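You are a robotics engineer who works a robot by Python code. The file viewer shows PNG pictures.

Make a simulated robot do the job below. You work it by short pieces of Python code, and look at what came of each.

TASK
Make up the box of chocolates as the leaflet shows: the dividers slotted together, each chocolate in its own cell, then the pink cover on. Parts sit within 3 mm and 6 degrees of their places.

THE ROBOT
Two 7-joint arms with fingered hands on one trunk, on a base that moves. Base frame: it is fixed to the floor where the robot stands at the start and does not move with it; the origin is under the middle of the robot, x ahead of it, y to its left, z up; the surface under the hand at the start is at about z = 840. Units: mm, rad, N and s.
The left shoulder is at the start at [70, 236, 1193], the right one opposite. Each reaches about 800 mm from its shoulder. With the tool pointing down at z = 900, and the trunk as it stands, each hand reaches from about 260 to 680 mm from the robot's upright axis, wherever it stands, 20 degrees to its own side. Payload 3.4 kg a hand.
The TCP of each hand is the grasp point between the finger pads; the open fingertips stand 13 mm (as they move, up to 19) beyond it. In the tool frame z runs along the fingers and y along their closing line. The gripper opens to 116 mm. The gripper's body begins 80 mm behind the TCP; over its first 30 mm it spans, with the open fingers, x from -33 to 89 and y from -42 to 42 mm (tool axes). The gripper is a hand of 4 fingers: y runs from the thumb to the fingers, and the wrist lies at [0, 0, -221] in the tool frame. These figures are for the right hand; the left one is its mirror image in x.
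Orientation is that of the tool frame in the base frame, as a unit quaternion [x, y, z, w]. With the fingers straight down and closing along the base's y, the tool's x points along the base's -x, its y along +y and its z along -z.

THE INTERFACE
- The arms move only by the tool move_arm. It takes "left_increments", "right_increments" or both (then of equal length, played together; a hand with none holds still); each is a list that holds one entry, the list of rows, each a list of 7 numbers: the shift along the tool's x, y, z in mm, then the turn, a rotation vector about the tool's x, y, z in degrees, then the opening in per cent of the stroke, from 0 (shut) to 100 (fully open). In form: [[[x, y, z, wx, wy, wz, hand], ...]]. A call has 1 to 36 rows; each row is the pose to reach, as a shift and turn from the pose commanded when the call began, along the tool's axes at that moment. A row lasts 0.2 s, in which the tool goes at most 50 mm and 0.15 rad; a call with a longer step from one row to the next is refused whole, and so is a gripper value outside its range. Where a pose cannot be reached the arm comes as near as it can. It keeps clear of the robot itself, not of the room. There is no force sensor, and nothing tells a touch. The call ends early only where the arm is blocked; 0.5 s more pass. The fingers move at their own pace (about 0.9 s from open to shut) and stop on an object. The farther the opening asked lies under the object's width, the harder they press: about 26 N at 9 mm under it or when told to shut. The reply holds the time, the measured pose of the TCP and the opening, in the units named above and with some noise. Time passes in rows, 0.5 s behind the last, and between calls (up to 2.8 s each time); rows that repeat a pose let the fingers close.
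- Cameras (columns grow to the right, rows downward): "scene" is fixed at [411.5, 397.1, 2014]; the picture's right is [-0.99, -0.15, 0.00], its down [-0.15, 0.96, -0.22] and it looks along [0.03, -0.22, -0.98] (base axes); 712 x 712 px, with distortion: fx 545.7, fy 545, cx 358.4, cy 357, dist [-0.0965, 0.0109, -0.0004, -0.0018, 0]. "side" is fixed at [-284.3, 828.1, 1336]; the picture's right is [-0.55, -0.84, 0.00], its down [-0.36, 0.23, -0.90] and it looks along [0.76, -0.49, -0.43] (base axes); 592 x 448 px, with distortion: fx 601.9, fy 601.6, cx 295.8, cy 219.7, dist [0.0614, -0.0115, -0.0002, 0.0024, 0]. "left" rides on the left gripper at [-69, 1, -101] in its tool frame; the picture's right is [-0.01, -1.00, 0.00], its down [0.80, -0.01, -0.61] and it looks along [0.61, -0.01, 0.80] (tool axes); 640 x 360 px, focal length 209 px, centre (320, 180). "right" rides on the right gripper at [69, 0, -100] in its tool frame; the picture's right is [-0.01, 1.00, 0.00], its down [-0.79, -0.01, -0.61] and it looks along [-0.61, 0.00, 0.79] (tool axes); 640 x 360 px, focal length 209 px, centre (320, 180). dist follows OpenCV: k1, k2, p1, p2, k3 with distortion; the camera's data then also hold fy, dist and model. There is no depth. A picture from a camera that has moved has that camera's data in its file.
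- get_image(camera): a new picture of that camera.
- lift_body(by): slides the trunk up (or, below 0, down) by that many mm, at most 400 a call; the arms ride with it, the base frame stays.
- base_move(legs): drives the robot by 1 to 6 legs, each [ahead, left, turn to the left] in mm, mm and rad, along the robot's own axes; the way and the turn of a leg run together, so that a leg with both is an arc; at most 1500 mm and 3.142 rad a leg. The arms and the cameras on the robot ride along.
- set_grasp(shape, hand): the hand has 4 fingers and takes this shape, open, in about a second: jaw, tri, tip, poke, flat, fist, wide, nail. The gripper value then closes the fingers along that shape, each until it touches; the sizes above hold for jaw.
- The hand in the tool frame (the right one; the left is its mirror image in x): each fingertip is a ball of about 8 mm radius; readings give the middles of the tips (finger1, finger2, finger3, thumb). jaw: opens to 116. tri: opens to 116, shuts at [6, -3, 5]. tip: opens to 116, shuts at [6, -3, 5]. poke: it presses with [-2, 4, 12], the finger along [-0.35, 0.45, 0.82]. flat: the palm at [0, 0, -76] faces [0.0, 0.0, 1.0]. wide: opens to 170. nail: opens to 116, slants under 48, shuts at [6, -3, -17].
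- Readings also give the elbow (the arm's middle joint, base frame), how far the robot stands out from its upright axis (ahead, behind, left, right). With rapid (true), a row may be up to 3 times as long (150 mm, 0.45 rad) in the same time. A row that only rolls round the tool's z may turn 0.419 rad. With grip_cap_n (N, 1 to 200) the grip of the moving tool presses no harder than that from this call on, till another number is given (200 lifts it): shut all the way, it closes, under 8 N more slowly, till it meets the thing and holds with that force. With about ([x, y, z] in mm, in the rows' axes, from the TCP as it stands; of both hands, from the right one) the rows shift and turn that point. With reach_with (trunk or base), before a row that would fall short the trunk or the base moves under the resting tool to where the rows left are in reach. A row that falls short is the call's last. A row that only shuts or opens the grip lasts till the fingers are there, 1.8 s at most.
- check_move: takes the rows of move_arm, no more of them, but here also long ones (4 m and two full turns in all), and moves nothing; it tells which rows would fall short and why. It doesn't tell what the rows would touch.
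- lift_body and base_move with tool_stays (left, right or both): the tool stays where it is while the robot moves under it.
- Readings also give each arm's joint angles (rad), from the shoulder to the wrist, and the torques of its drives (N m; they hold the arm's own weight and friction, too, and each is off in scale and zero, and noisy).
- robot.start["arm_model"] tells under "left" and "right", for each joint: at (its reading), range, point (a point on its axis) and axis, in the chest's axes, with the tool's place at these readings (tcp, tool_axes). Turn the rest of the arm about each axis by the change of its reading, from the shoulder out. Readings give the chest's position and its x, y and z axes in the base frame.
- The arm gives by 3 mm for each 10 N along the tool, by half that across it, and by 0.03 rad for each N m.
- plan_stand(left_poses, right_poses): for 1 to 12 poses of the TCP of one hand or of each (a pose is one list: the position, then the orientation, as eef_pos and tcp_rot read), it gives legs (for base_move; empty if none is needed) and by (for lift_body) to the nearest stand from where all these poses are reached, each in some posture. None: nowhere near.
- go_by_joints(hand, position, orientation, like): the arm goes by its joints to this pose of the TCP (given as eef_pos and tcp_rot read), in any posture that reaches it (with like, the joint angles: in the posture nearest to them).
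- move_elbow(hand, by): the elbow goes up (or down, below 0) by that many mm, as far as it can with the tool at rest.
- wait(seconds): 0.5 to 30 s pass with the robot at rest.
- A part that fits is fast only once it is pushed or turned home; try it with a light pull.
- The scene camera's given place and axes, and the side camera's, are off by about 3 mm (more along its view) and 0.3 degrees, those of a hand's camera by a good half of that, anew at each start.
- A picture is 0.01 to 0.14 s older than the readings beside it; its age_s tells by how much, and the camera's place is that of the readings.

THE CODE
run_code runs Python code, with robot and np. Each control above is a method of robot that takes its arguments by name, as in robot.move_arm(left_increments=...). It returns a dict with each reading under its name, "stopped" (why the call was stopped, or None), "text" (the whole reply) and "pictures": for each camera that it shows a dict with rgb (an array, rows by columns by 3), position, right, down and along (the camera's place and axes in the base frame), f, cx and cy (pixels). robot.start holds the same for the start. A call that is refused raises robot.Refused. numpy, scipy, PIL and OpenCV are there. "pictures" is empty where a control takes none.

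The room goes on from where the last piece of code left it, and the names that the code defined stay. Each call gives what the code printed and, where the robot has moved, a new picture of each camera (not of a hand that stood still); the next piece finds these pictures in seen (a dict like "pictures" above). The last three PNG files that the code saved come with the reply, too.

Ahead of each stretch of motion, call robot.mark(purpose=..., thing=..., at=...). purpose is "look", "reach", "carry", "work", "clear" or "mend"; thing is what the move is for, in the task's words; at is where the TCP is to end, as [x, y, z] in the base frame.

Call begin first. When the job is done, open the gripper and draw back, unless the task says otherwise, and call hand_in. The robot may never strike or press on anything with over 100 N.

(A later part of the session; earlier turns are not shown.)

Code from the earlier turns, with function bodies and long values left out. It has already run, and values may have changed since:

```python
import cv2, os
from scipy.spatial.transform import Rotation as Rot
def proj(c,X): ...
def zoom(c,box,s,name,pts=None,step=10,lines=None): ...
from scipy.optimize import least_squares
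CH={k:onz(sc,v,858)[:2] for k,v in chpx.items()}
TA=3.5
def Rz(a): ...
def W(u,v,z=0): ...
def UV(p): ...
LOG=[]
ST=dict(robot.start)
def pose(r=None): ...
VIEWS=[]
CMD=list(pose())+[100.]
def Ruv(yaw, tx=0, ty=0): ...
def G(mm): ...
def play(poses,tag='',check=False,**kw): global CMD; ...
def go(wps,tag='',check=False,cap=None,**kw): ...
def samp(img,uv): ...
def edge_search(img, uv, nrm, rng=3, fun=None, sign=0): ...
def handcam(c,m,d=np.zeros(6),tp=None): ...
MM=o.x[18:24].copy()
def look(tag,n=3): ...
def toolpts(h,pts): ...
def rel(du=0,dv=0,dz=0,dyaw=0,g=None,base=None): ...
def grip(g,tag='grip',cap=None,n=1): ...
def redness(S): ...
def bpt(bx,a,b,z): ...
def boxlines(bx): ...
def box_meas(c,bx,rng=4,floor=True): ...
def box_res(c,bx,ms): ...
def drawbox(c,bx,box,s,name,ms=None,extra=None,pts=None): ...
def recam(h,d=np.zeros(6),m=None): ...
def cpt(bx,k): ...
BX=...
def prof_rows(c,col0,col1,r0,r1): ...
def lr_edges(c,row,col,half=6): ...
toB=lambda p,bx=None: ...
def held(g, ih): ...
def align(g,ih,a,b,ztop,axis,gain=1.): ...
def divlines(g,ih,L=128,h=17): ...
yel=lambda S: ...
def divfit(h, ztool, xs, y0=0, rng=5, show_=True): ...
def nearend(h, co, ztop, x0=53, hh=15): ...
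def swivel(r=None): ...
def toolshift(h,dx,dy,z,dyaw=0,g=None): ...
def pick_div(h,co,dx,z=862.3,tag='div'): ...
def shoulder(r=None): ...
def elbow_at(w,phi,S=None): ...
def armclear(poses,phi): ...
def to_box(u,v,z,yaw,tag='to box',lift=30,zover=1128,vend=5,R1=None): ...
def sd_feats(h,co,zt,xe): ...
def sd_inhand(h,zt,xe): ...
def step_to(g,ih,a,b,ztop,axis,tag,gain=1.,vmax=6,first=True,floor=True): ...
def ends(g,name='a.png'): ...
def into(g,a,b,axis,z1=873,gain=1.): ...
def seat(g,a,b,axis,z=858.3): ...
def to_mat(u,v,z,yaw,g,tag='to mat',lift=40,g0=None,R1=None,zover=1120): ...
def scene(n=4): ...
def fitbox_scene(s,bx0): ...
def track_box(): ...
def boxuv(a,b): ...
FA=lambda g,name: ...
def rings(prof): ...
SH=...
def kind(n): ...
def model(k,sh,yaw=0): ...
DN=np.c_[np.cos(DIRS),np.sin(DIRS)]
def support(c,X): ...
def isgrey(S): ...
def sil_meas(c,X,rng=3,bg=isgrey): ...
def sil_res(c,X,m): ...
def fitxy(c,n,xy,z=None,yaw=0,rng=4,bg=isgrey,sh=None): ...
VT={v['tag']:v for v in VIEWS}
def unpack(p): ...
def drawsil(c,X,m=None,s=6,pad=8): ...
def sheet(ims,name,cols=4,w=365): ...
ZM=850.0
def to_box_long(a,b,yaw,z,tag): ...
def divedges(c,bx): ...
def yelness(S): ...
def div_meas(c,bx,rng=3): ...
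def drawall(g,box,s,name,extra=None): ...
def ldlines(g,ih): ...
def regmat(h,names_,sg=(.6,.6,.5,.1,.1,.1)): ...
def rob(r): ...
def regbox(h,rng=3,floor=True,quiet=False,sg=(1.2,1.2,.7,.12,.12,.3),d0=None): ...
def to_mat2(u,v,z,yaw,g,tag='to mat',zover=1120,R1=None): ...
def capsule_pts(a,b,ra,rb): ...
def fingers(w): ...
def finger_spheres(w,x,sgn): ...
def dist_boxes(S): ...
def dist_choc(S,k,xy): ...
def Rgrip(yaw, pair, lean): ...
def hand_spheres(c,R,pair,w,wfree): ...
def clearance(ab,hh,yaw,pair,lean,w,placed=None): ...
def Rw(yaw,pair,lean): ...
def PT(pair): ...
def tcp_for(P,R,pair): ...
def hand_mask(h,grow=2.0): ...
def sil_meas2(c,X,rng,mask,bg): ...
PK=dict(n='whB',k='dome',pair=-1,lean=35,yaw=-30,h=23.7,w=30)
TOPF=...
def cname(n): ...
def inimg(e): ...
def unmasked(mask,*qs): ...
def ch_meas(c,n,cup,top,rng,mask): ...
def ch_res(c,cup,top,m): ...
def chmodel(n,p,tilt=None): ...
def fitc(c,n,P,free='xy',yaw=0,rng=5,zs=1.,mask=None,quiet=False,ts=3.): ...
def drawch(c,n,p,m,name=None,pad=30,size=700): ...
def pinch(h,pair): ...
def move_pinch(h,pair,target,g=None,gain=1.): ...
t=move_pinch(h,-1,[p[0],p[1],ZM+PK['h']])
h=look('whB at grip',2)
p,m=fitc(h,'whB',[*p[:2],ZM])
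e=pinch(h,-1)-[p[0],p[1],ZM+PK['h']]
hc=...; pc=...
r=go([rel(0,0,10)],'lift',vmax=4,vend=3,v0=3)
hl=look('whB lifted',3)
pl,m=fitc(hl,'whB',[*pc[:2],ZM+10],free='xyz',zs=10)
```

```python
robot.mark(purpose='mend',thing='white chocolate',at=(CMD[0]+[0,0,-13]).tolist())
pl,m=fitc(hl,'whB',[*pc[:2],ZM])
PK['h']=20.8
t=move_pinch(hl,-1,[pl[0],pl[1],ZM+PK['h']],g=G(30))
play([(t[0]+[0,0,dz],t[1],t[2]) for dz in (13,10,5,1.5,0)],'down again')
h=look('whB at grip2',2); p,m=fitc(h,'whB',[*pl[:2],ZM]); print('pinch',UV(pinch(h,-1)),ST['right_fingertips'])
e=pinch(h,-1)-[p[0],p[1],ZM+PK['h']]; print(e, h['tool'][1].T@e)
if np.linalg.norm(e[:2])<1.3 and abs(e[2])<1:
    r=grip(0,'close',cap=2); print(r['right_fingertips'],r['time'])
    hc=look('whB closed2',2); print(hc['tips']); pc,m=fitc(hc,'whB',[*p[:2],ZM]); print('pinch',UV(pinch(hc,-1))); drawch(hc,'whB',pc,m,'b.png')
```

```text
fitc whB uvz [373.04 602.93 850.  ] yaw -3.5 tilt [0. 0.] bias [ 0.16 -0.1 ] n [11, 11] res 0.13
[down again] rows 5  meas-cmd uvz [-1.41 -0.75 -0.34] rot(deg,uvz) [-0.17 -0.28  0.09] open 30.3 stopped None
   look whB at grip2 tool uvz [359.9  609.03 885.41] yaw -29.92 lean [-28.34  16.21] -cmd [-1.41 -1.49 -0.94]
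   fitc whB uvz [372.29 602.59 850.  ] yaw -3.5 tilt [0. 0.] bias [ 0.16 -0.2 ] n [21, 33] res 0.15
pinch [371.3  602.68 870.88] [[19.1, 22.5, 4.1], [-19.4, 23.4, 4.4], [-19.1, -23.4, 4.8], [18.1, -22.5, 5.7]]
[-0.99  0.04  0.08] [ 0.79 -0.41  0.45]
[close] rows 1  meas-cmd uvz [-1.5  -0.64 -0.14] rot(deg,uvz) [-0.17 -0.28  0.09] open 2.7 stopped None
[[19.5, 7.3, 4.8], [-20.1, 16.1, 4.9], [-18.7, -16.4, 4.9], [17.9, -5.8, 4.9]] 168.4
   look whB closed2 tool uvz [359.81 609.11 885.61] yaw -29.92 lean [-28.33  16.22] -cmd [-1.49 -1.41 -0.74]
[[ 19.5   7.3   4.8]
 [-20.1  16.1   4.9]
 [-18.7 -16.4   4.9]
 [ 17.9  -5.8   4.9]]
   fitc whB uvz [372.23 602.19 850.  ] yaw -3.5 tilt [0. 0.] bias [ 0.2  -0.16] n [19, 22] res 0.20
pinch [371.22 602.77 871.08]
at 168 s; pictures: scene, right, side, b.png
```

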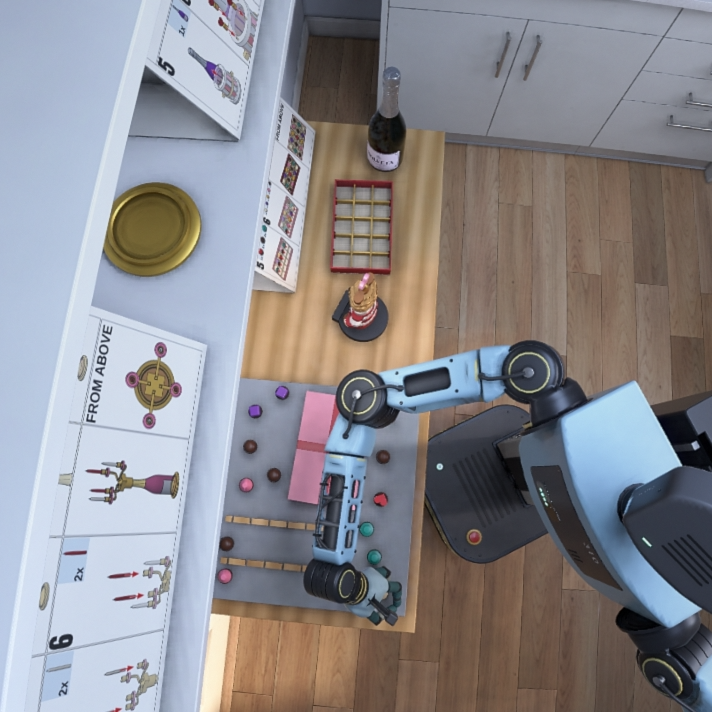

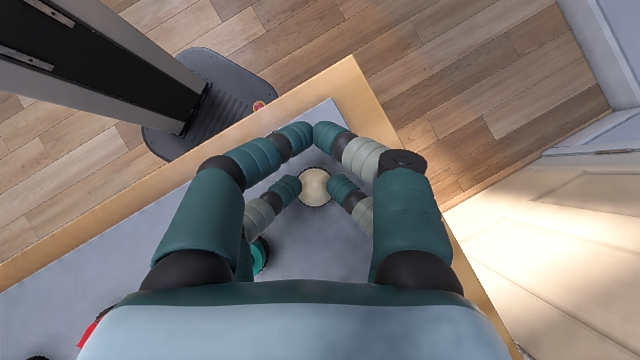

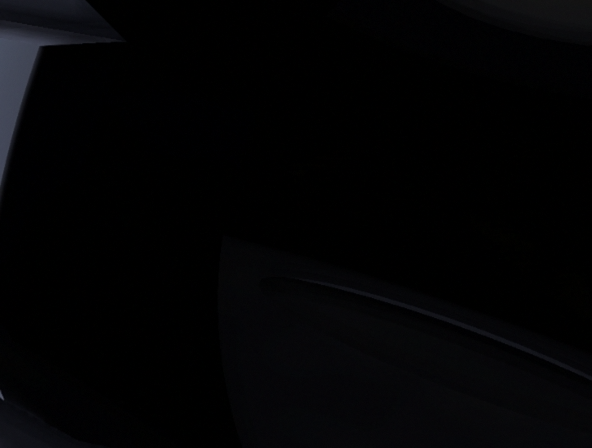

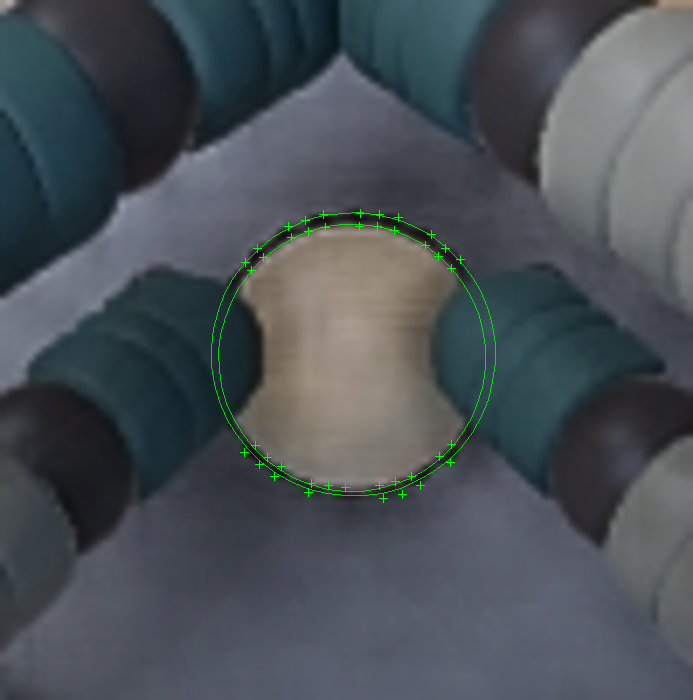

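```python
robot.mark(purpose='carry',thing='white chocolate',at=bpt(BX,43,86,885).tolist())
r=go([rel(0,0,10)],'lift',vmax=4,vend=3,v0=3); print(r['right_fingertips'],r['time'])
hl=look('whB lifted2',3); pl,m=fitc(hl,'whB',[*pc[:2],ZM+10],free='xyz',zs=10); print('pinch',UV(pinch(hl,-1))); drawch(hl,'whB',pl,m,'a.png')
fitc(hc,'whB',[*pc[:2],ZM],free='xyz',zs=10);
```

```text
[lift] rows 3  meas-cmd uvz [-1.08 -1.97  0.16] rot(deg,uvz) [-0.17 -0.28  0.09] open 1.4 stopped None
[[19.5, 7.3, 4.8], [-19.0, 11.8, 3.6], [-19.1, -12.7, 3.5], [17.9, -5.8, 4.9]] 169.5
   look whB lifted2 tool uvz [360.36 608.09 896.16] yaw -29.98 lean [-28.31  16.23] -cmd [-0.94 -2.43 -0.19]
   fitc whB uvz [373.42 600.72 850.36] yaw -3.5 tilt [0. 0.] bias [ 0.13 -0.18] n [14, 17] res 0.12
pinch [371.77 601.74 881.63]
   fitc whB uvz [372.22 602.2  850.23] yaw -3.5 tilt [0. 0.] bias [ 0.19 -0.18] n [19, 22] res 0.19
at 170 s; pictures: scene, right, side, a.png
```

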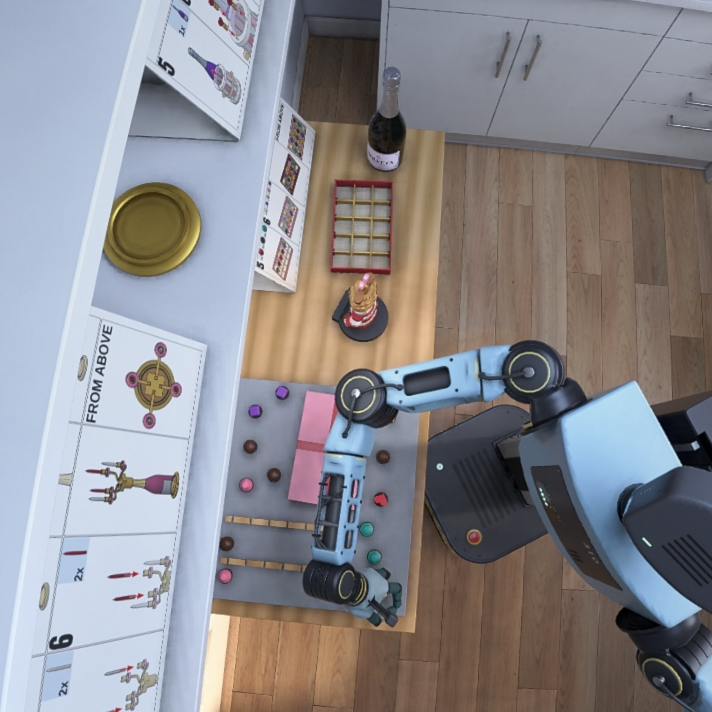

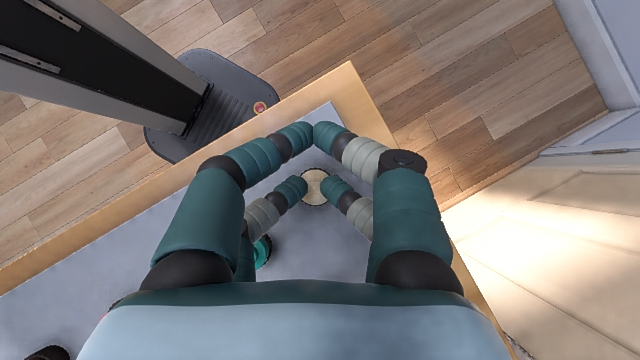

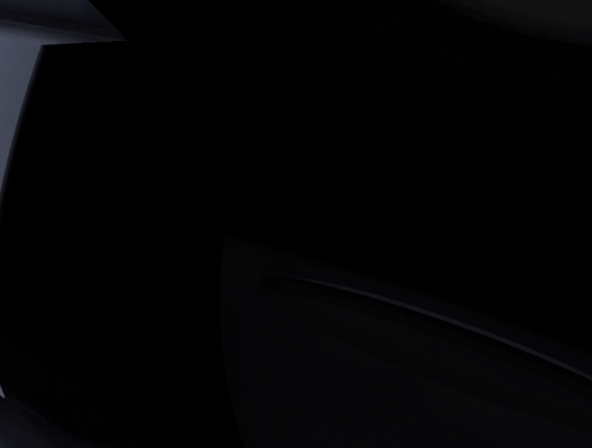

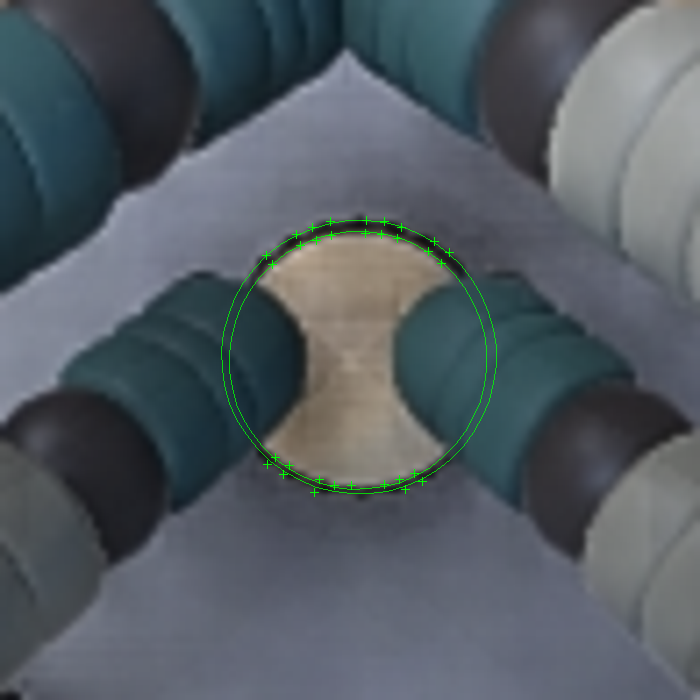

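```python
import inspect
from PIL import Image
a=robot.get_image(camera='scene')['pictures']['scene']; b=robot.get_image(camera='right')['pictures']['right']
Image.fromarray(a['rgb']).resize((1424,1424),Image.LANCZOS).save('s.png')
Image.fromarray(b['rgb']).resize((1280,720),Image.LANCZOS).save('r.png')
print(ST['text'])
```

```text
time: 169.5
left_eef_pos: [16.8, 928.9, 1123.3]
left_tcp_rot: [-0.289, 0.957, 0.0, -0.001]
left_opening: 116.0
left_shape: jaw
left_fingertips: [[-19.1, 66.7, 4.5], [18.8, 66.7, 4.7], [18.8, -65.5, 4.9], [-19.2, -66.4, 4.8]]
left_joint angles: [0.45, 2.068, -0.267, 1.913, 2.068, -1.625, 1.747]
left_joint torques: [4.34, 9.05, 4.84, -3.27, 0.0, 0.0, 0.02]
left_elbow: [-253.1, 781.5, 1314.7]
right_eef_pos: [322.4, 629.4, 896.5]
right_tcp_rot: [0.218, 0.929, 0.068, -0.29]
right_opening: 1.4
right_shape: tip
right_fingertips: [[19.5, 7.3, 4.8], [-19.0, 11.8, 3.6], [-19.1, -12.7, 3.5], [17.9, -5.8, 4.9]]
right_joint angles: [1.131, 0.407, -1.328, 1.464, 1.712, -1.311, 0.414]
right_joint torques: [11.93, -0.99, 5.61, 1.95, 0.57, 0.12, -0.02]
right_elbow: [411.7, 267.7, 1087.6]
right joints allow a turn about the tool's z of: [2.618, -3.316]
trunk travel left (down, up): [-700.0, 240.0]
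robot x, y, heading: [-24.7, 361.1, 0.582]
stands out: [555.0, 263.0, 550.0, 388.0]
chest position: [-19.2, 364.3, 1191.6]
chest axes: [[0.8327, 0.5538, -0.0022], [-0.5538, 0.8327, -0.0013], [0.0011, 0.0023, 1.0]]
at 170 s; pictures: s.png, r.png
```

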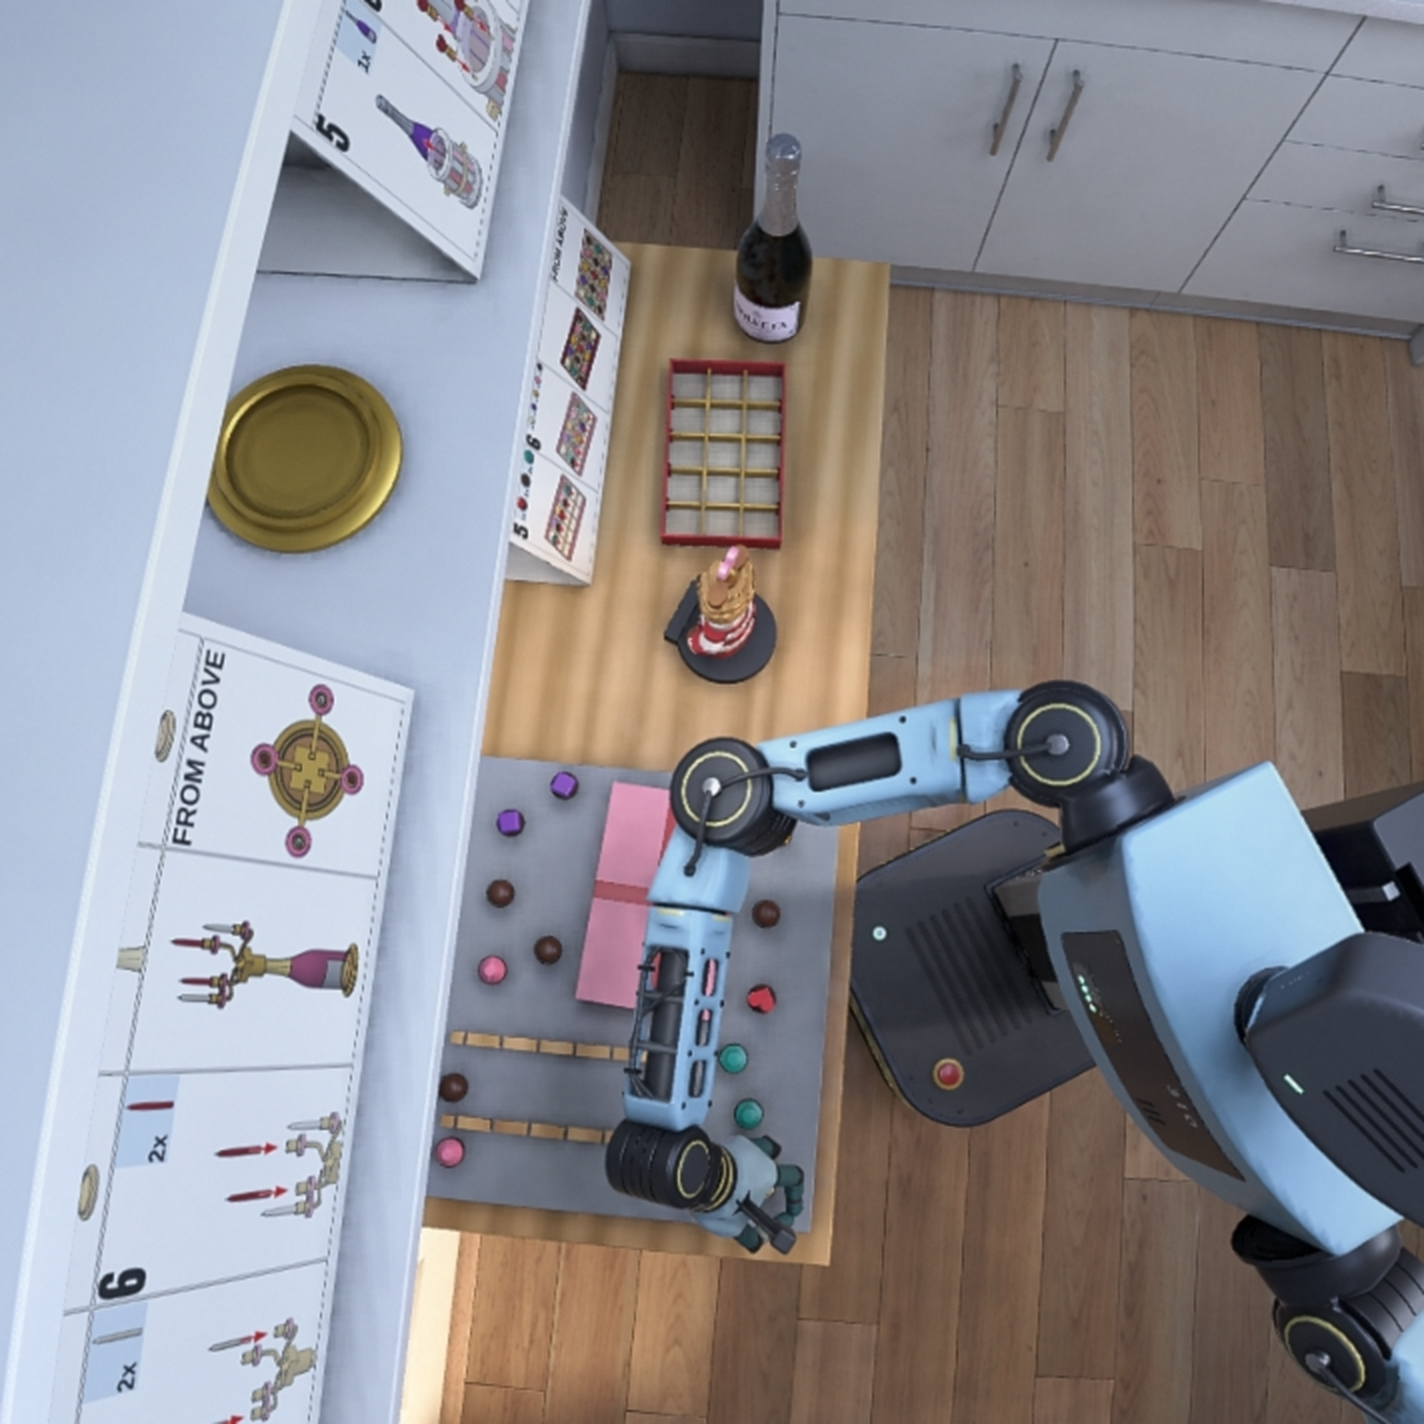

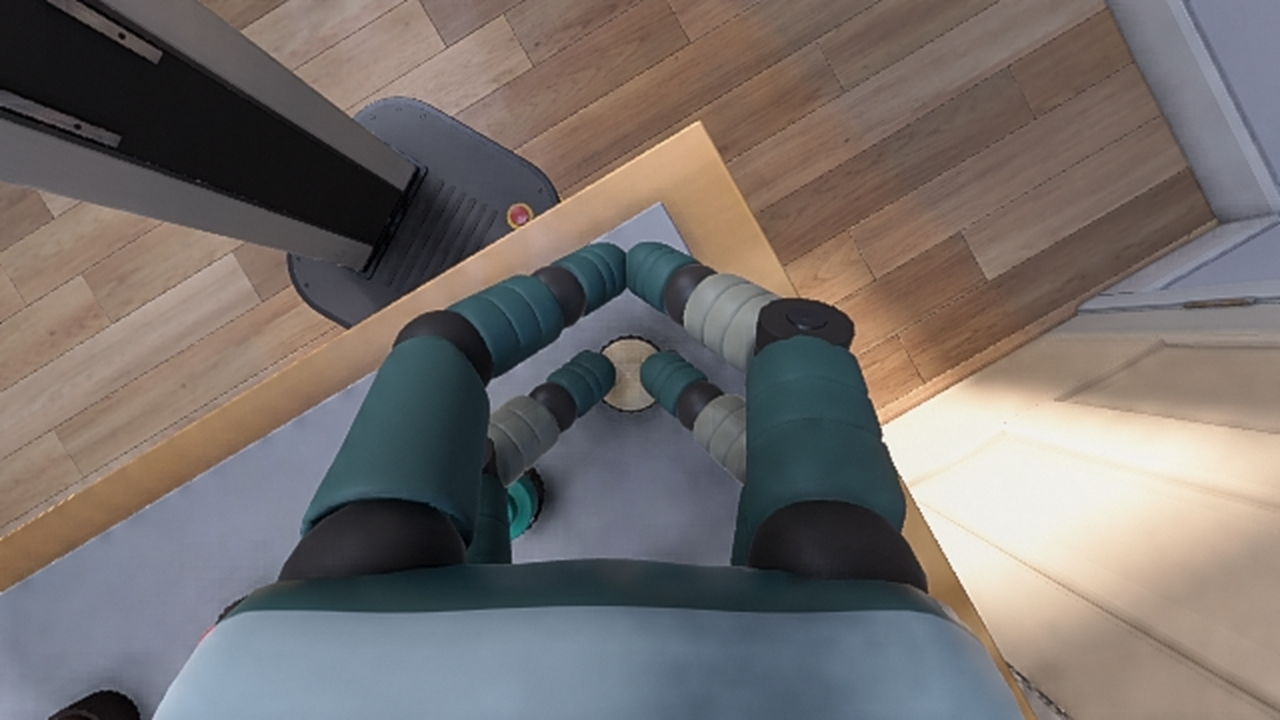

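```python
for t,r in LOG[-14:]:
    print(t, round(r['time'],1), UV(np.array(r['right_eef_pos'])).round(1), r['right_opening'], r['right_fingertips'])
```

```text
over notches 145.2 [ 453.1 -164.6  879. ] 1.2 [[18.6, 7.1, 4.0], [-18.7, 6.7, 2.6], [-19.0, -6.2, 4.0], [17.8, -5.5, 3.6]]
into slots 146.3 [ 453.9 -165.6  868.8] 1.2 [[18.6, 7.1, 4.0], [-18.7, 6.7, 2.6], [-19.0, -6.2, 4.0], [17.8, -5.5, 3.6]]
seat 147.3 [ 453.3 -164.6  858.6] 1.5 [[18.6, 7.1, 4.0], [-18.7, 6.7, 2.6], [-18.5, -6.9, 3.0], [17.8, -5.5, 3.6]]
open 148.0 [ 453.6 -164.8  858.1] 11.1 [[19.2, 12.3, 4.6], [-18.9, 11.7, 3.7], [-18.7, -10.7, 3.8], [17.8, -12.2, 4.6]]
up 150.1 [ 459.7 -165.4 1000.3] 39.4 [[19.0, 27.8, 4.4], [-19.1, 28.1, 4.7], [-19.3, -27.9, 5.3], [17.9, -27.6, 5.1]]
tip 151.0 [ 460.  -165.6  999.8] 115.5 [[19.6, 64.1, 4.8], [-19.4, 64.5, 5.2], [-18.4, -65.5, 4.7], [17.4, -66.5, 4.8]]
to mat 157.5 [369.6 603.  934.7] 31.4 [[19.2, 24.3, 4.3], [-18.9, 24.5, 5.2], [-18.8, -23.9, 4.7], [18.1, -24.4, 5.0]]
hover 161.1 [359.8 609.  907.1] 30.0 [[18.7, 22.6, 4.6], [-19.2, 23.7, 4.9], [-18.9, -22.1, 4.3], [18.0, -23.4, 5.1]]
down 162.4 [359.9 610.8 888.4] 30.0 [[18.7, 22.6, 4.6], [-19.2, 23.7, 4.9], [-18.9, -22.1, 4.3], [18.0, -23.4, 5.1]]
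close 164.3 [359.9 610.7 888.4] 2.1 [[19.0, 7.6, 4.2], [-18.9, 14.3, 4.8], [-18.6, -14.5, 4.5], [18.4, -3.9, 3.4]]
lift 165.3 [359.7 610.7 898.6] 0.0 [[19.5, 9.0, 5.4], [-18.7, 8.2, 1.6], [-19.0, -7.3, 2.0], [18.4, -3.9, 3.4]]
down again 166.7 [359.9 609.8 886. ] 30.3 [[19.1, 22.5, 4.1], [-19.4, 23.4, 4.4], [-19.1, -23.4, 4.8], [18.1, -22.5, 5.7]]
close 168.4 [359.8 609.9 886.2] 2.7 [[19.5, 7.3, 4.8], [-20.1, 16.1, 4.9], [-18.7, -16.4, 4.9], [17.9, -5.8, 4.9]]
lift 169.5 [360.2 608.5 896.5] 1.4 [[19.5, 7.3, 4.8], [-19.0, 11.8, 3.6], [-19.1, -12.7, 3.5], [17.9, -5.8, 4.9]]
at 170 s; pictures: none, as the robot has not moved
```

```python
h=look('retry')
p,m=fitc(h,'whB',np.r_[CH['whB'],ZM],'xy')
print(UV(p[:3]), UV(pinch(h,-1)))
drawch(h,'whB',p,m,'d.png')
```

```text
look retry tool uvz [360.36 608.09 896.16] yaw -29.98 lean [-28.31  16.23] -cmd [-0.94 -2.43 -0.19]
   fitc whB uvz [373.44 600.72 850.  ] yaw -3.5 tilt [0. 0.] bias [ 0.13 -0.15] n [13, 17] res 0.12
[373.44 600.72 850.  ] [371.77 601.74 881.63]
at 170 s; pictures: d.png
```

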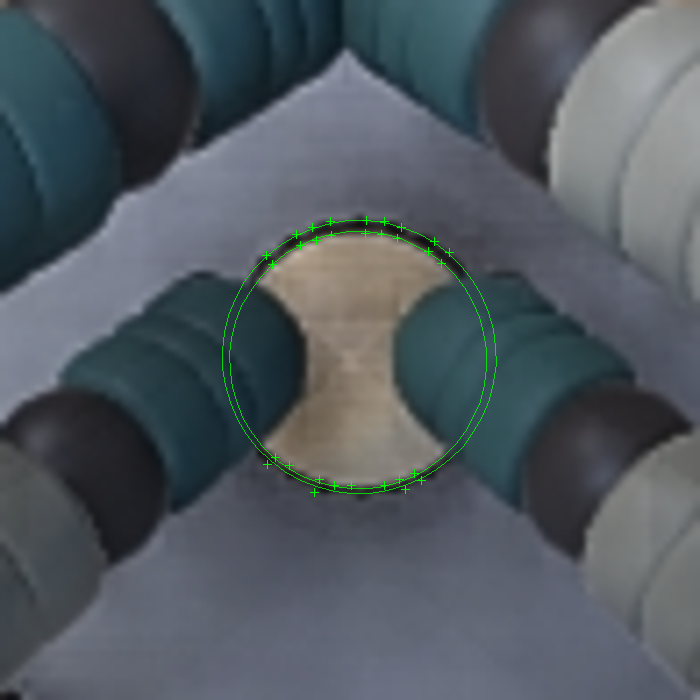

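```python
CH['whB']=p[:2].copy()
tgt=np.r_[p[:2],ZM+16.0]
w=move_pinch(h,-1,tgt,G(32))
robot.mark(purpose='mend',thing='white chocolate',at=[float(x) for x in w[0]])
d=w[0]-CMD[0]
play([(CMD[0]+[d[0]*.6,d[1]*.6,0],CMD[1],G(32)),(CMD[0]+[d[0],d[1],-3],CMD[1],G(32)),(CMD[0]+[d[0],d[1],d[2]*.7],CMD[1],G(32)),w],'down low',grip_cap_n=4)
print(ST['right_fingertips'])
h=look('low'); print(UV(pinch(h,-1)))
p2,m=fitc(h,'whB',np.r_[CH['whB'],ZM],'xy')
drawch(h,'whB',p2,m,'d.png')
```

```text
[down low] rows 4  meas-cmd uvz [-3.33 -0.72 -0.91] rot(deg,uvz) [-0.17 -0.28  0.09] open 30.9 stopped None
[[18.9, 23.4, 5.2], [-18.8, 24.0, 4.6], [-19.2, -23.8, 5.2], [18.1, -24.0, 5.0]]
   look low tool uvz [360.05 608.17 879.51] yaw -29.97 lean [-28.3   16.24] -cmd [-2.92 -1.33 -1.2 ]
[371.46 601.82 864.99]
   fitc whB uvz [372.95 601.91 850.  ] yaw -3.5 tilt [0. 0.] bias [ 0.16 -0.21] n [24, 33] res 0.12
at 171 s; pictures: scene, right, side, d.png
```

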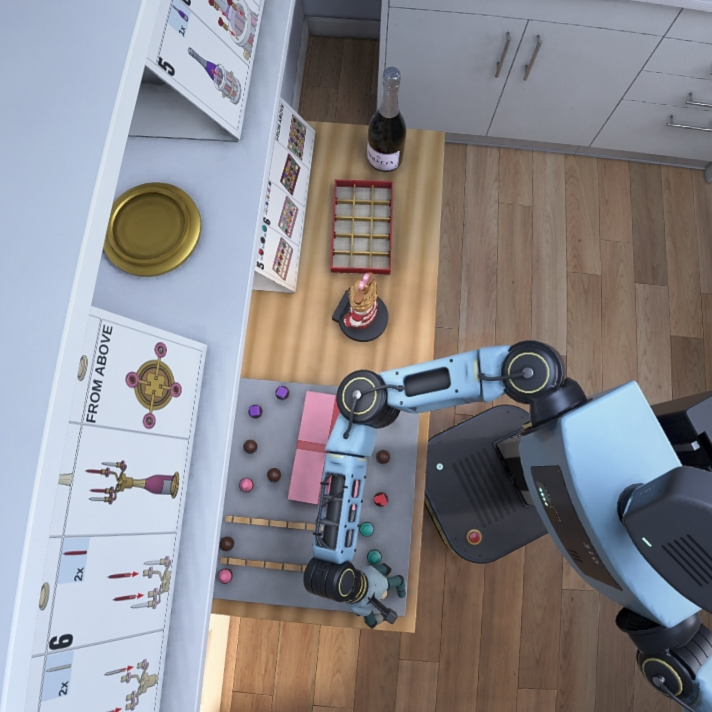

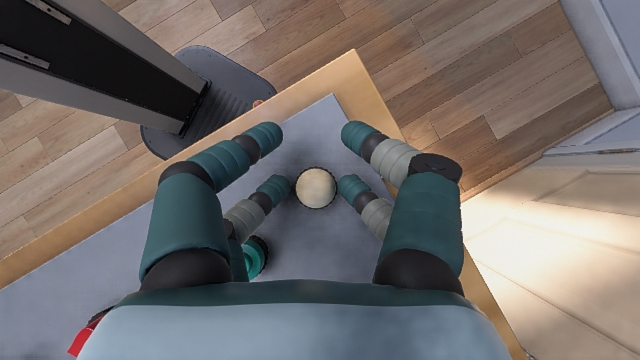

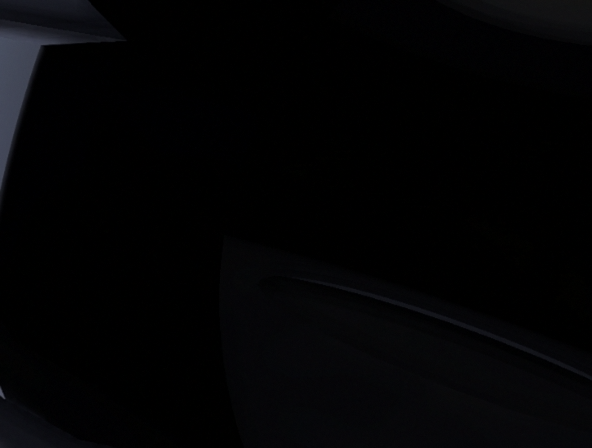

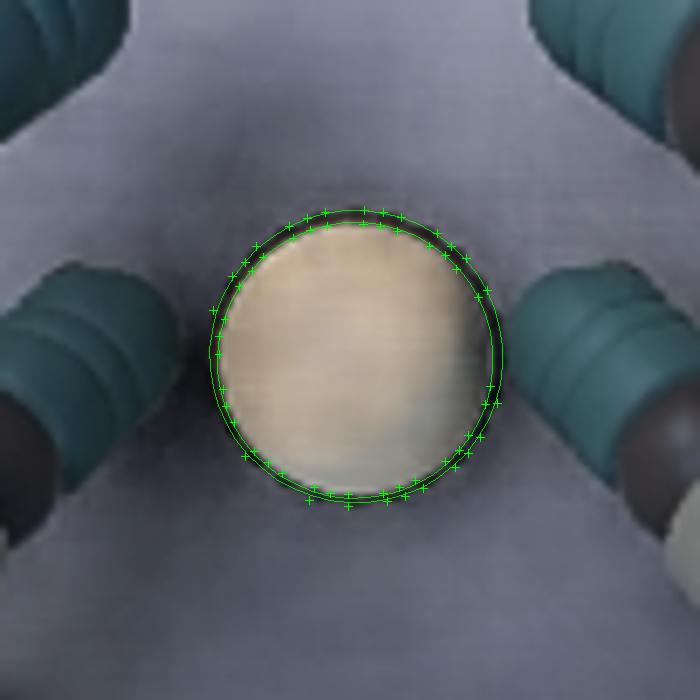

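```python
grip(0,'close',cap=4); print(ST['time'],ST['right_fingertips'])
h=look('closed'); print(UV(pinch(h,-1)))
p2,m=fitc(h,'whB',np.r_[CH['whB'],ZM],'xy')
drawch(h,'whB',p2,m,'d0.png')
play([rel(dz=3),rel(dz=7),rel(dz=11)],'lift'); print(ST['time'],ST['right_fingertips'])
h=look('lifted'); print(UV(pinch(h,-1)))
p3,m=fitc(h,'whB',np.r_[p2[:2],ZM+10],'xyz',zs=10)
drawch(h,'whB',p3,m,'d.png')
```

```text
[close] rows 1  meas-cmd uvz [-3.33 -0.72 -0.61] rot(deg,uvz) [-0.17 -0.28  0.09] open 6.4 stopped None
175.9 [[19.5, 6.8, 4.2], [-19.1, 18.1, 4.3], [-18.7, -17.9, 3.9], [18.4, -6.6, 4.3]]
   look closed tool uvz [360.06 608.19 879.81] yaw -29.97 lean [-28.29  16.25] -cmd [-2.91 -1.31 -0.9 ]
[371.47 601.84 865.29]
   fitc whB uvz [373.4  600.67 850.  ] yaw -3.5 tilt [0. 0.] bias [ 0.16 -0.17] n [20, 24] res 0.15
[lift] rows 3  meas-cmd uvz [-2.05 -1.    0.09] rot(deg,uvz) [-0.17 -0.28  0.09] open 2.2 stopped None
179.4 [[19.4, 7.2, 4.6], [-18.7, 12.6, 2.9], [-18.9, -11.0, 3.1], [18.1, -6.3, 5.6]]
   look lifted tool uvz [360.73 608.54 891.5 ] yaw -29.93 lean [-28.26  16.23] -cmd [-2.24 -0.96 -0.2 ]
[372.15 602.19 877.  ]
   fitc whB uvz [380.07 596.97 849.89] yaw -3.5 tilt [0. 0.] bias [ 0.17 -0.22] n [11, 15] res 0.17
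at 179 s; pictures: scene, right, side, d0.png, d.png
```

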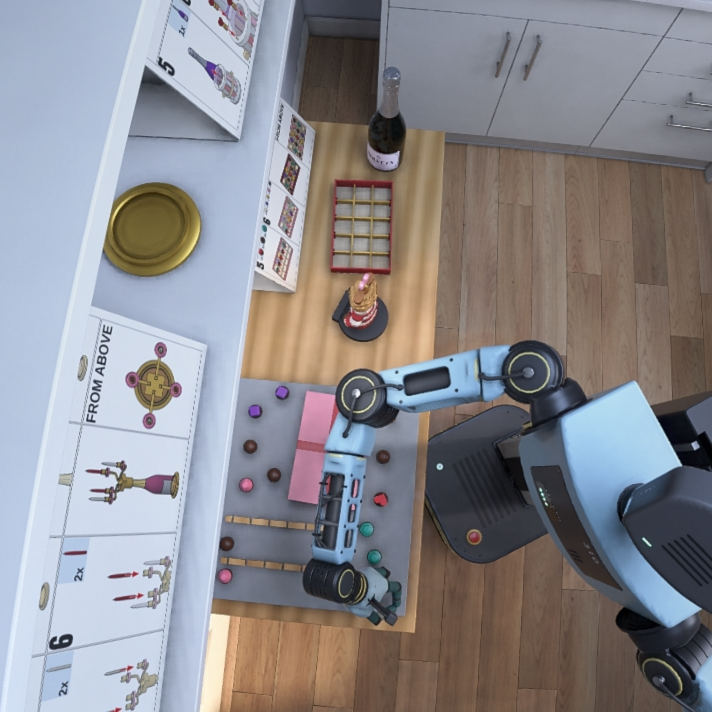

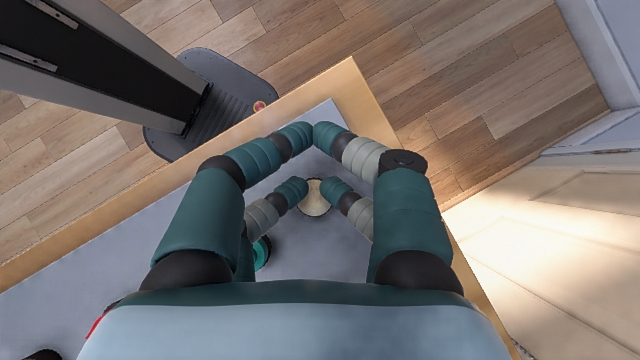

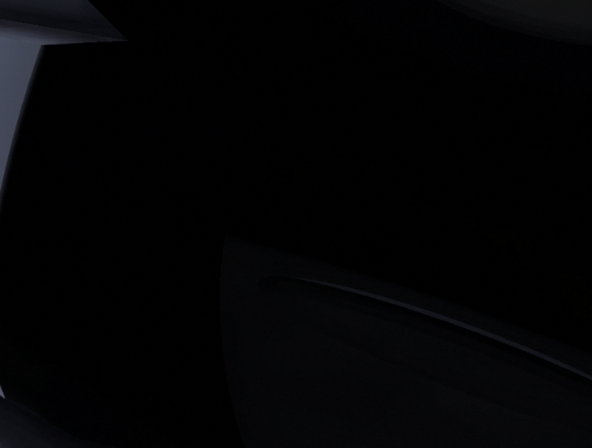

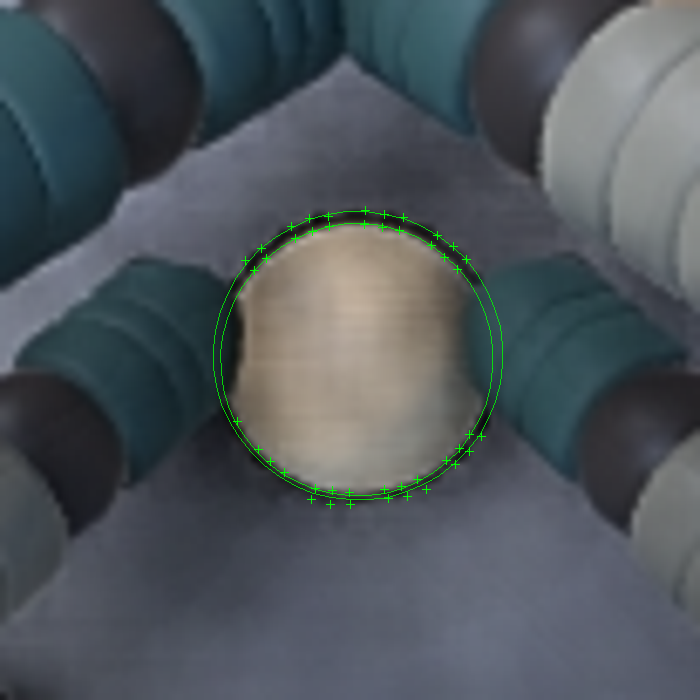

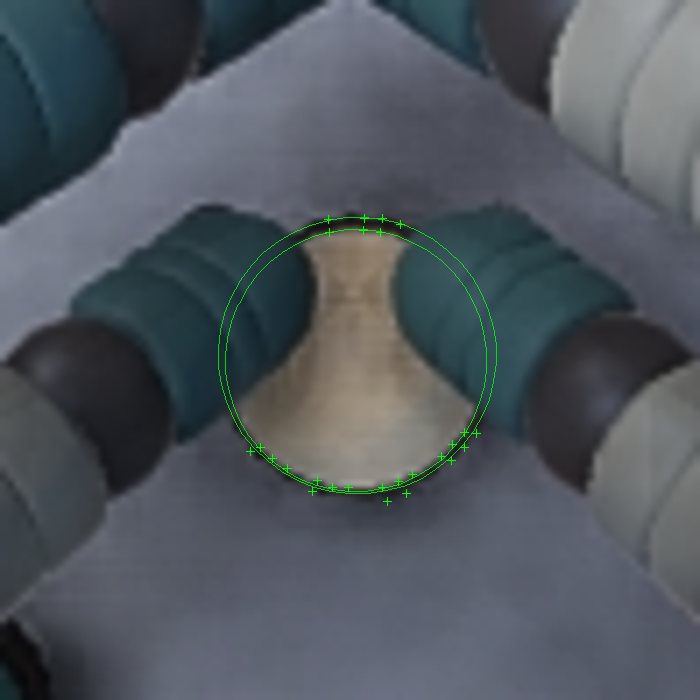

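```python
CH['whB']=p3[:2].copy()
def clr4(ab,hh,yaw,w,placed=None,pitch=0,roll=0):
    R=Rz(yaw)@np.diag([-1.,1,-1])@Rot.from_rotvec(np.radians([roll,pitch,0])).as_matrix(); out=[]
    for ww in (-2,w):
        S=hand_spheres(np.r_[ab,hh],R,0,ww,ww)
        out.append(min([dist_boxes(S)]+[dist_choc(S,k,np.array(xy)) for xy,k in (placed or {}).items()]))
    return min(out)
def hmin(ab,yaw,w,placed=None,m=0.,**kw):
    hh=45.
    while hh>10 and clr4(ab,hh-.25,yaw,w,placed,**kw)>m: hh-=.25
    return hh
for name,ab in (('corner',(43,86)),('corner in',(41.7,84.7)),('edge',(43,43)),('edge in',(41.5,43)),('end',(0,86)),('mid',(0,43))):
    for w in (6,9):
        print(name,w,[(y,hmin(ab,y,w)) for y in (0,-15,-30,-45,-60,-75,-90,-105,-120,-135)])
r=robot.get_image(camera='right'); print(r.keys())
```

```text
corner 6 [(0, 36.5), (-15, 36.75), (-30, 36.75), (-45, 36.75), (-60, 36.75), (-75, 36.75), (-90, 36.5), (-105, 36.75), (-120, 36.75), (-135, 36.75)]
corner 9 [(0, 36.5), (-15, 36.75), (-30, 36.75), (-45, 36.75), (-60, 36.75), (-75, 36.75), (-90, 36.5), (-105, 36.75), (-120, 36.75), (-135, 36.75)]
corner in 6 [(0, 35.75), (-15, 36.75), (-30, 36.75), (-45, 36.75), (-60, 36.75), (-75, 36.75), (-90, 35.75), (-105, 36.75), (-120, 36.75), (-135, 36.75)]
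corner in 9 [(0, 35.75), (-15, 36.75), (-30, 36.75), (-45, 36.75), (-60, 36.75), (-75, 36.75), (-90, 35.75), (-105, 36.75), (-120, 36.75), (-135, 36.75)]
edge 6 [(0, 36.5), (-15, 36.75), (-30, 36.75), (-45, 36.75), (-60, 36.5), (-75, 34.0), (-90, 28.0), (-105, 34.0), (-120, 36.5), (-135, 36.75)]
edge 9 [(0, 36.5), (-15, 36.75), (-30, 36.75), (-45, 36.75), (-60, 36.75), (-75, 35.5), (-90, 30.0), (-105, 35.5), (-120, 36.75), (-135, 36.75)]
edge in 6 [(0, 35.75), (-15, 36.5), (-30, 36.75), (-45, 36.5), (-60, 35.75), (-75, 32.0), (-90, 26.25), (-105, 32.0), (-120, 35.75), (-135, 36.5)]
edge in 9 [(0, 35.75), (-15, 36.75), (-30, 36.75), (-45, 36.75), (-60, 36.25), (-75, 34.0), (-90, 28.0), (-105, 34.0), (-120, 36.25), (-135, 36.75)]
end 6 [(0, 28.0), (-15, 34.0), (-30, 36.5), (-45, 36.75), (-60, 36.75), (-75, 36.75), (-90, 36.5), (-105, 36.75), (-120, 36.75), (-135, 36.75)]
end 9 [(0, 30.0), (-15, 35.5), (-30, 36.75), (-45, 36.75), (-60, 36.75), (-75, 36.75), (-90, 36.5), (-105, 36.75), (-120, 36.75), (-135, 36.75)]
mid 6 [(0, 23.0), (-15, 23.0), (-30, 23.0), (-45, 23.0), (-60, 23.0), (-75, 23.0), (-90, 23.0), (-105, 23.0), (-120, 23.0), (-135, 23.0)]
mid 9 [(0, 23.0), (-15, 23.0), (-30, 23.0), (-45, 23.0), (-60, 23.0), (-75, 23.0), (-90, 23.0), (-105, 23.0), (-120, 23.0), (-135, 23.0)]
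dict_keys(['stopped', 'text', 'taken', 'pictures'])
at 179 s; pictures: none, as the robot has not moved
```

```python
w=(np.r_[CH['whB'],ZM+38]+W(1.5,1,0),Ruv(-30),G(26))
robot.mark(purpose='mend',thing='white chocolate',at=[float(x) for x in w[0]])
go([(CMD[0]+[0,0,3],CMD[1],G(26)),w],'upright',cap=5)
h=look('over whB'); print(UV(pinch(h,0)), ST['right_fingertips'])
p,m=fitc(h,'whB',np.r_[CH['whB'],ZM],'xy')
drawch(h,'whB',p,m,'d.png')
```

```text
[upright] rows 8  meas-cmd uvz [-1.69 -0.65 -0.1 ] rot(deg,uvz) [-0.03 -0.11  0.01] open 26.0 stopped None
   look over whB tool uvz [379.82 596.79 887.2 ] yaw -30.01 lean [ 0.09 -0.2 ] -cmd [-1.75 -1.18 -0.8 ]
[379.93 596.95 882.7 ] [[19.6, 21.1, 5.9], [-18.9, 20.4, 4.8], [-19.1, -21.0, 5.3], [18.1, -21.0, 3.9]]
   fitc whB uvz [378.7  597.08 850.  ] yaw -3.5 tilt [0. 0.] bias [ 0.24 -0.39] n [15, 35] res 0.16
at 181 s; pictures: scene, right, side, d.png
```

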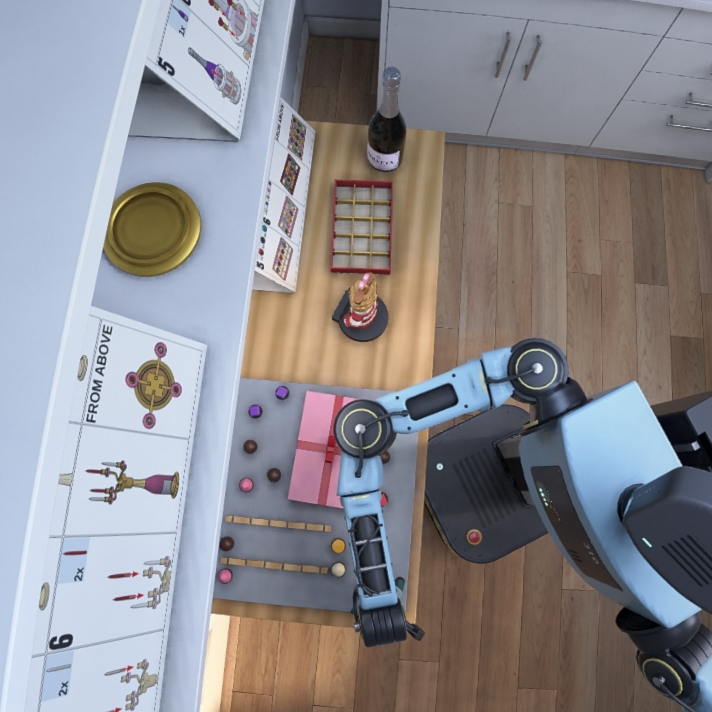

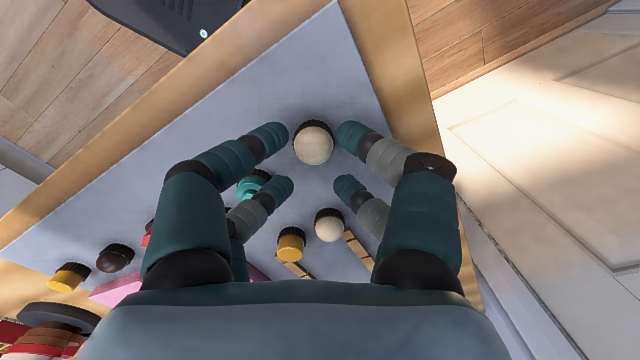

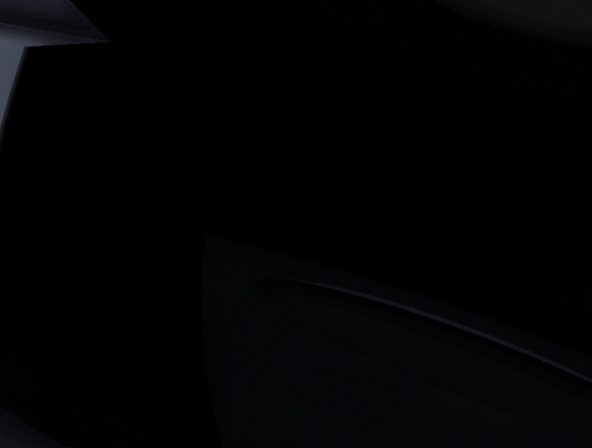

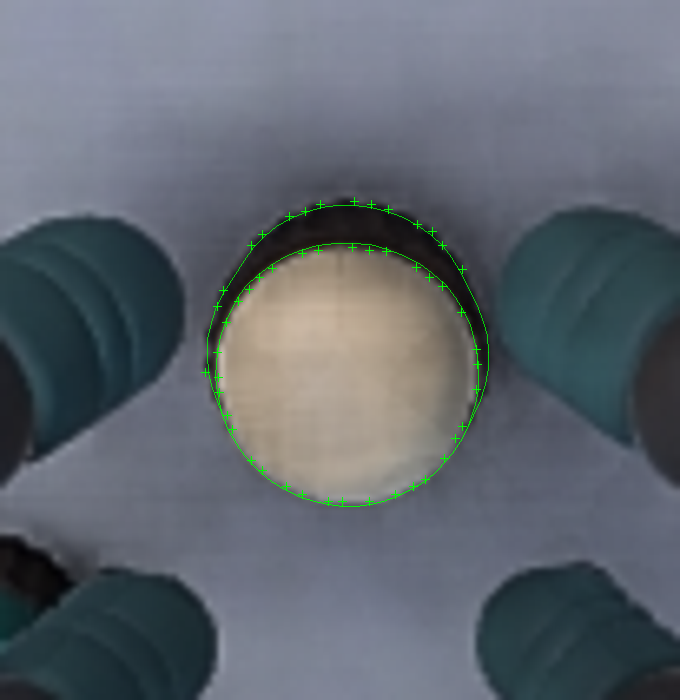

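```python
CH['whB']=p[:2].copy()
w=move_pinch(h,0,np.r_[p[:2],ZM+8.4])
go([w],'down',vend=4)
print(UV(pose()[0]+pose()[1]@PT(0)))
grip(0,'close',cap=5); print(ST['time'],ST['right_fingertips'])
play([rel(dz=3),rel(dz=8),rel(dz=12)],'lift'); print(ST['time'],ST['right_fingertips'])
for i in range(3):
    h=look('lifted',2); q=pinch(h,0); print(UV(q))
    p3,m=fitc(h,'whB',np.r_[q[:2],q[2]-8.4],'xyz',zs=5)
    drawch(h,'whB',p3,m,'d%d.png'%i)
```

```text
[down] rows 4  meas-cmd uvz [-0.7  -1.36 -0.9 ] rot(deg,uvz) [-0.14 -0.08  0.01] open 26.0 stopped None
[379.74 596.9  858.3 ]
[close] rows 1  meas-cmd uvz [-0.7  -1.36 -1.  ] rot(deg,uvz) [-0.14 -0.08  0.01] open 7.6 stopped None
184.1 [[19.0, 8.3, 2.5], [-19.1, 5.4, 2.6], [-19.6, -9.4, 4.2], [19.1, -9.5, 2.7]]
[lift] rows 3  meas-cmd uvz [-0.46 -2.28 -0.7 ] rot(deg,uvz) [-0.03 -0.11  0.01] open 6.1 stopped None
185.1 [[19.0, 8.5, 4.1], [-19.0, 5.4, 3.4], [-19.6, -9.4, 4.2], [18.4, -9.0, 3.3]]
   look lifted tool uvz [380.04 596.09 875.07] yaw -30.03 lean [ 0.11 -0.12] -cmd [-0.3  -2.01 -0.63]
[380.14 596.26 870.57]
   fitc whB uvz [378.78 595.   862.56] yaw -3.5 tilt [0. 0.] bias [ 0.07 -0.06] n [3, 6] res 0.17
   look lifted tool uvz [380.04 596.09 875.07] yaw -30.03 lean [ 0.11 -0.12] -cmd [-0.3  -2.01 -0.63]
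[380.14 596.26 870.57]
   fitc whB uvz [378.8  594.99 862.58] yaw -3.5 tilt [0. 0.] bias [ 0.06 -0.06] n [3, 6] res 0.18
   look lifted tool uvz [380.04 596.09 875.07] yaw -30.03 lean [ 0.11 -0.12] -cmd [-0.3  -2.01 -0.63]
[380.14 596.26 870.57]
   fitc whB uvz [378.76 594.97 862.46] yaw -3.5 tilt [0. 0.] bias [ 0.05 -0.04] n [2, 6] res 0.15
at 185 s; pictures: scene, right, side, d0.png, d1.png, d2.png
```

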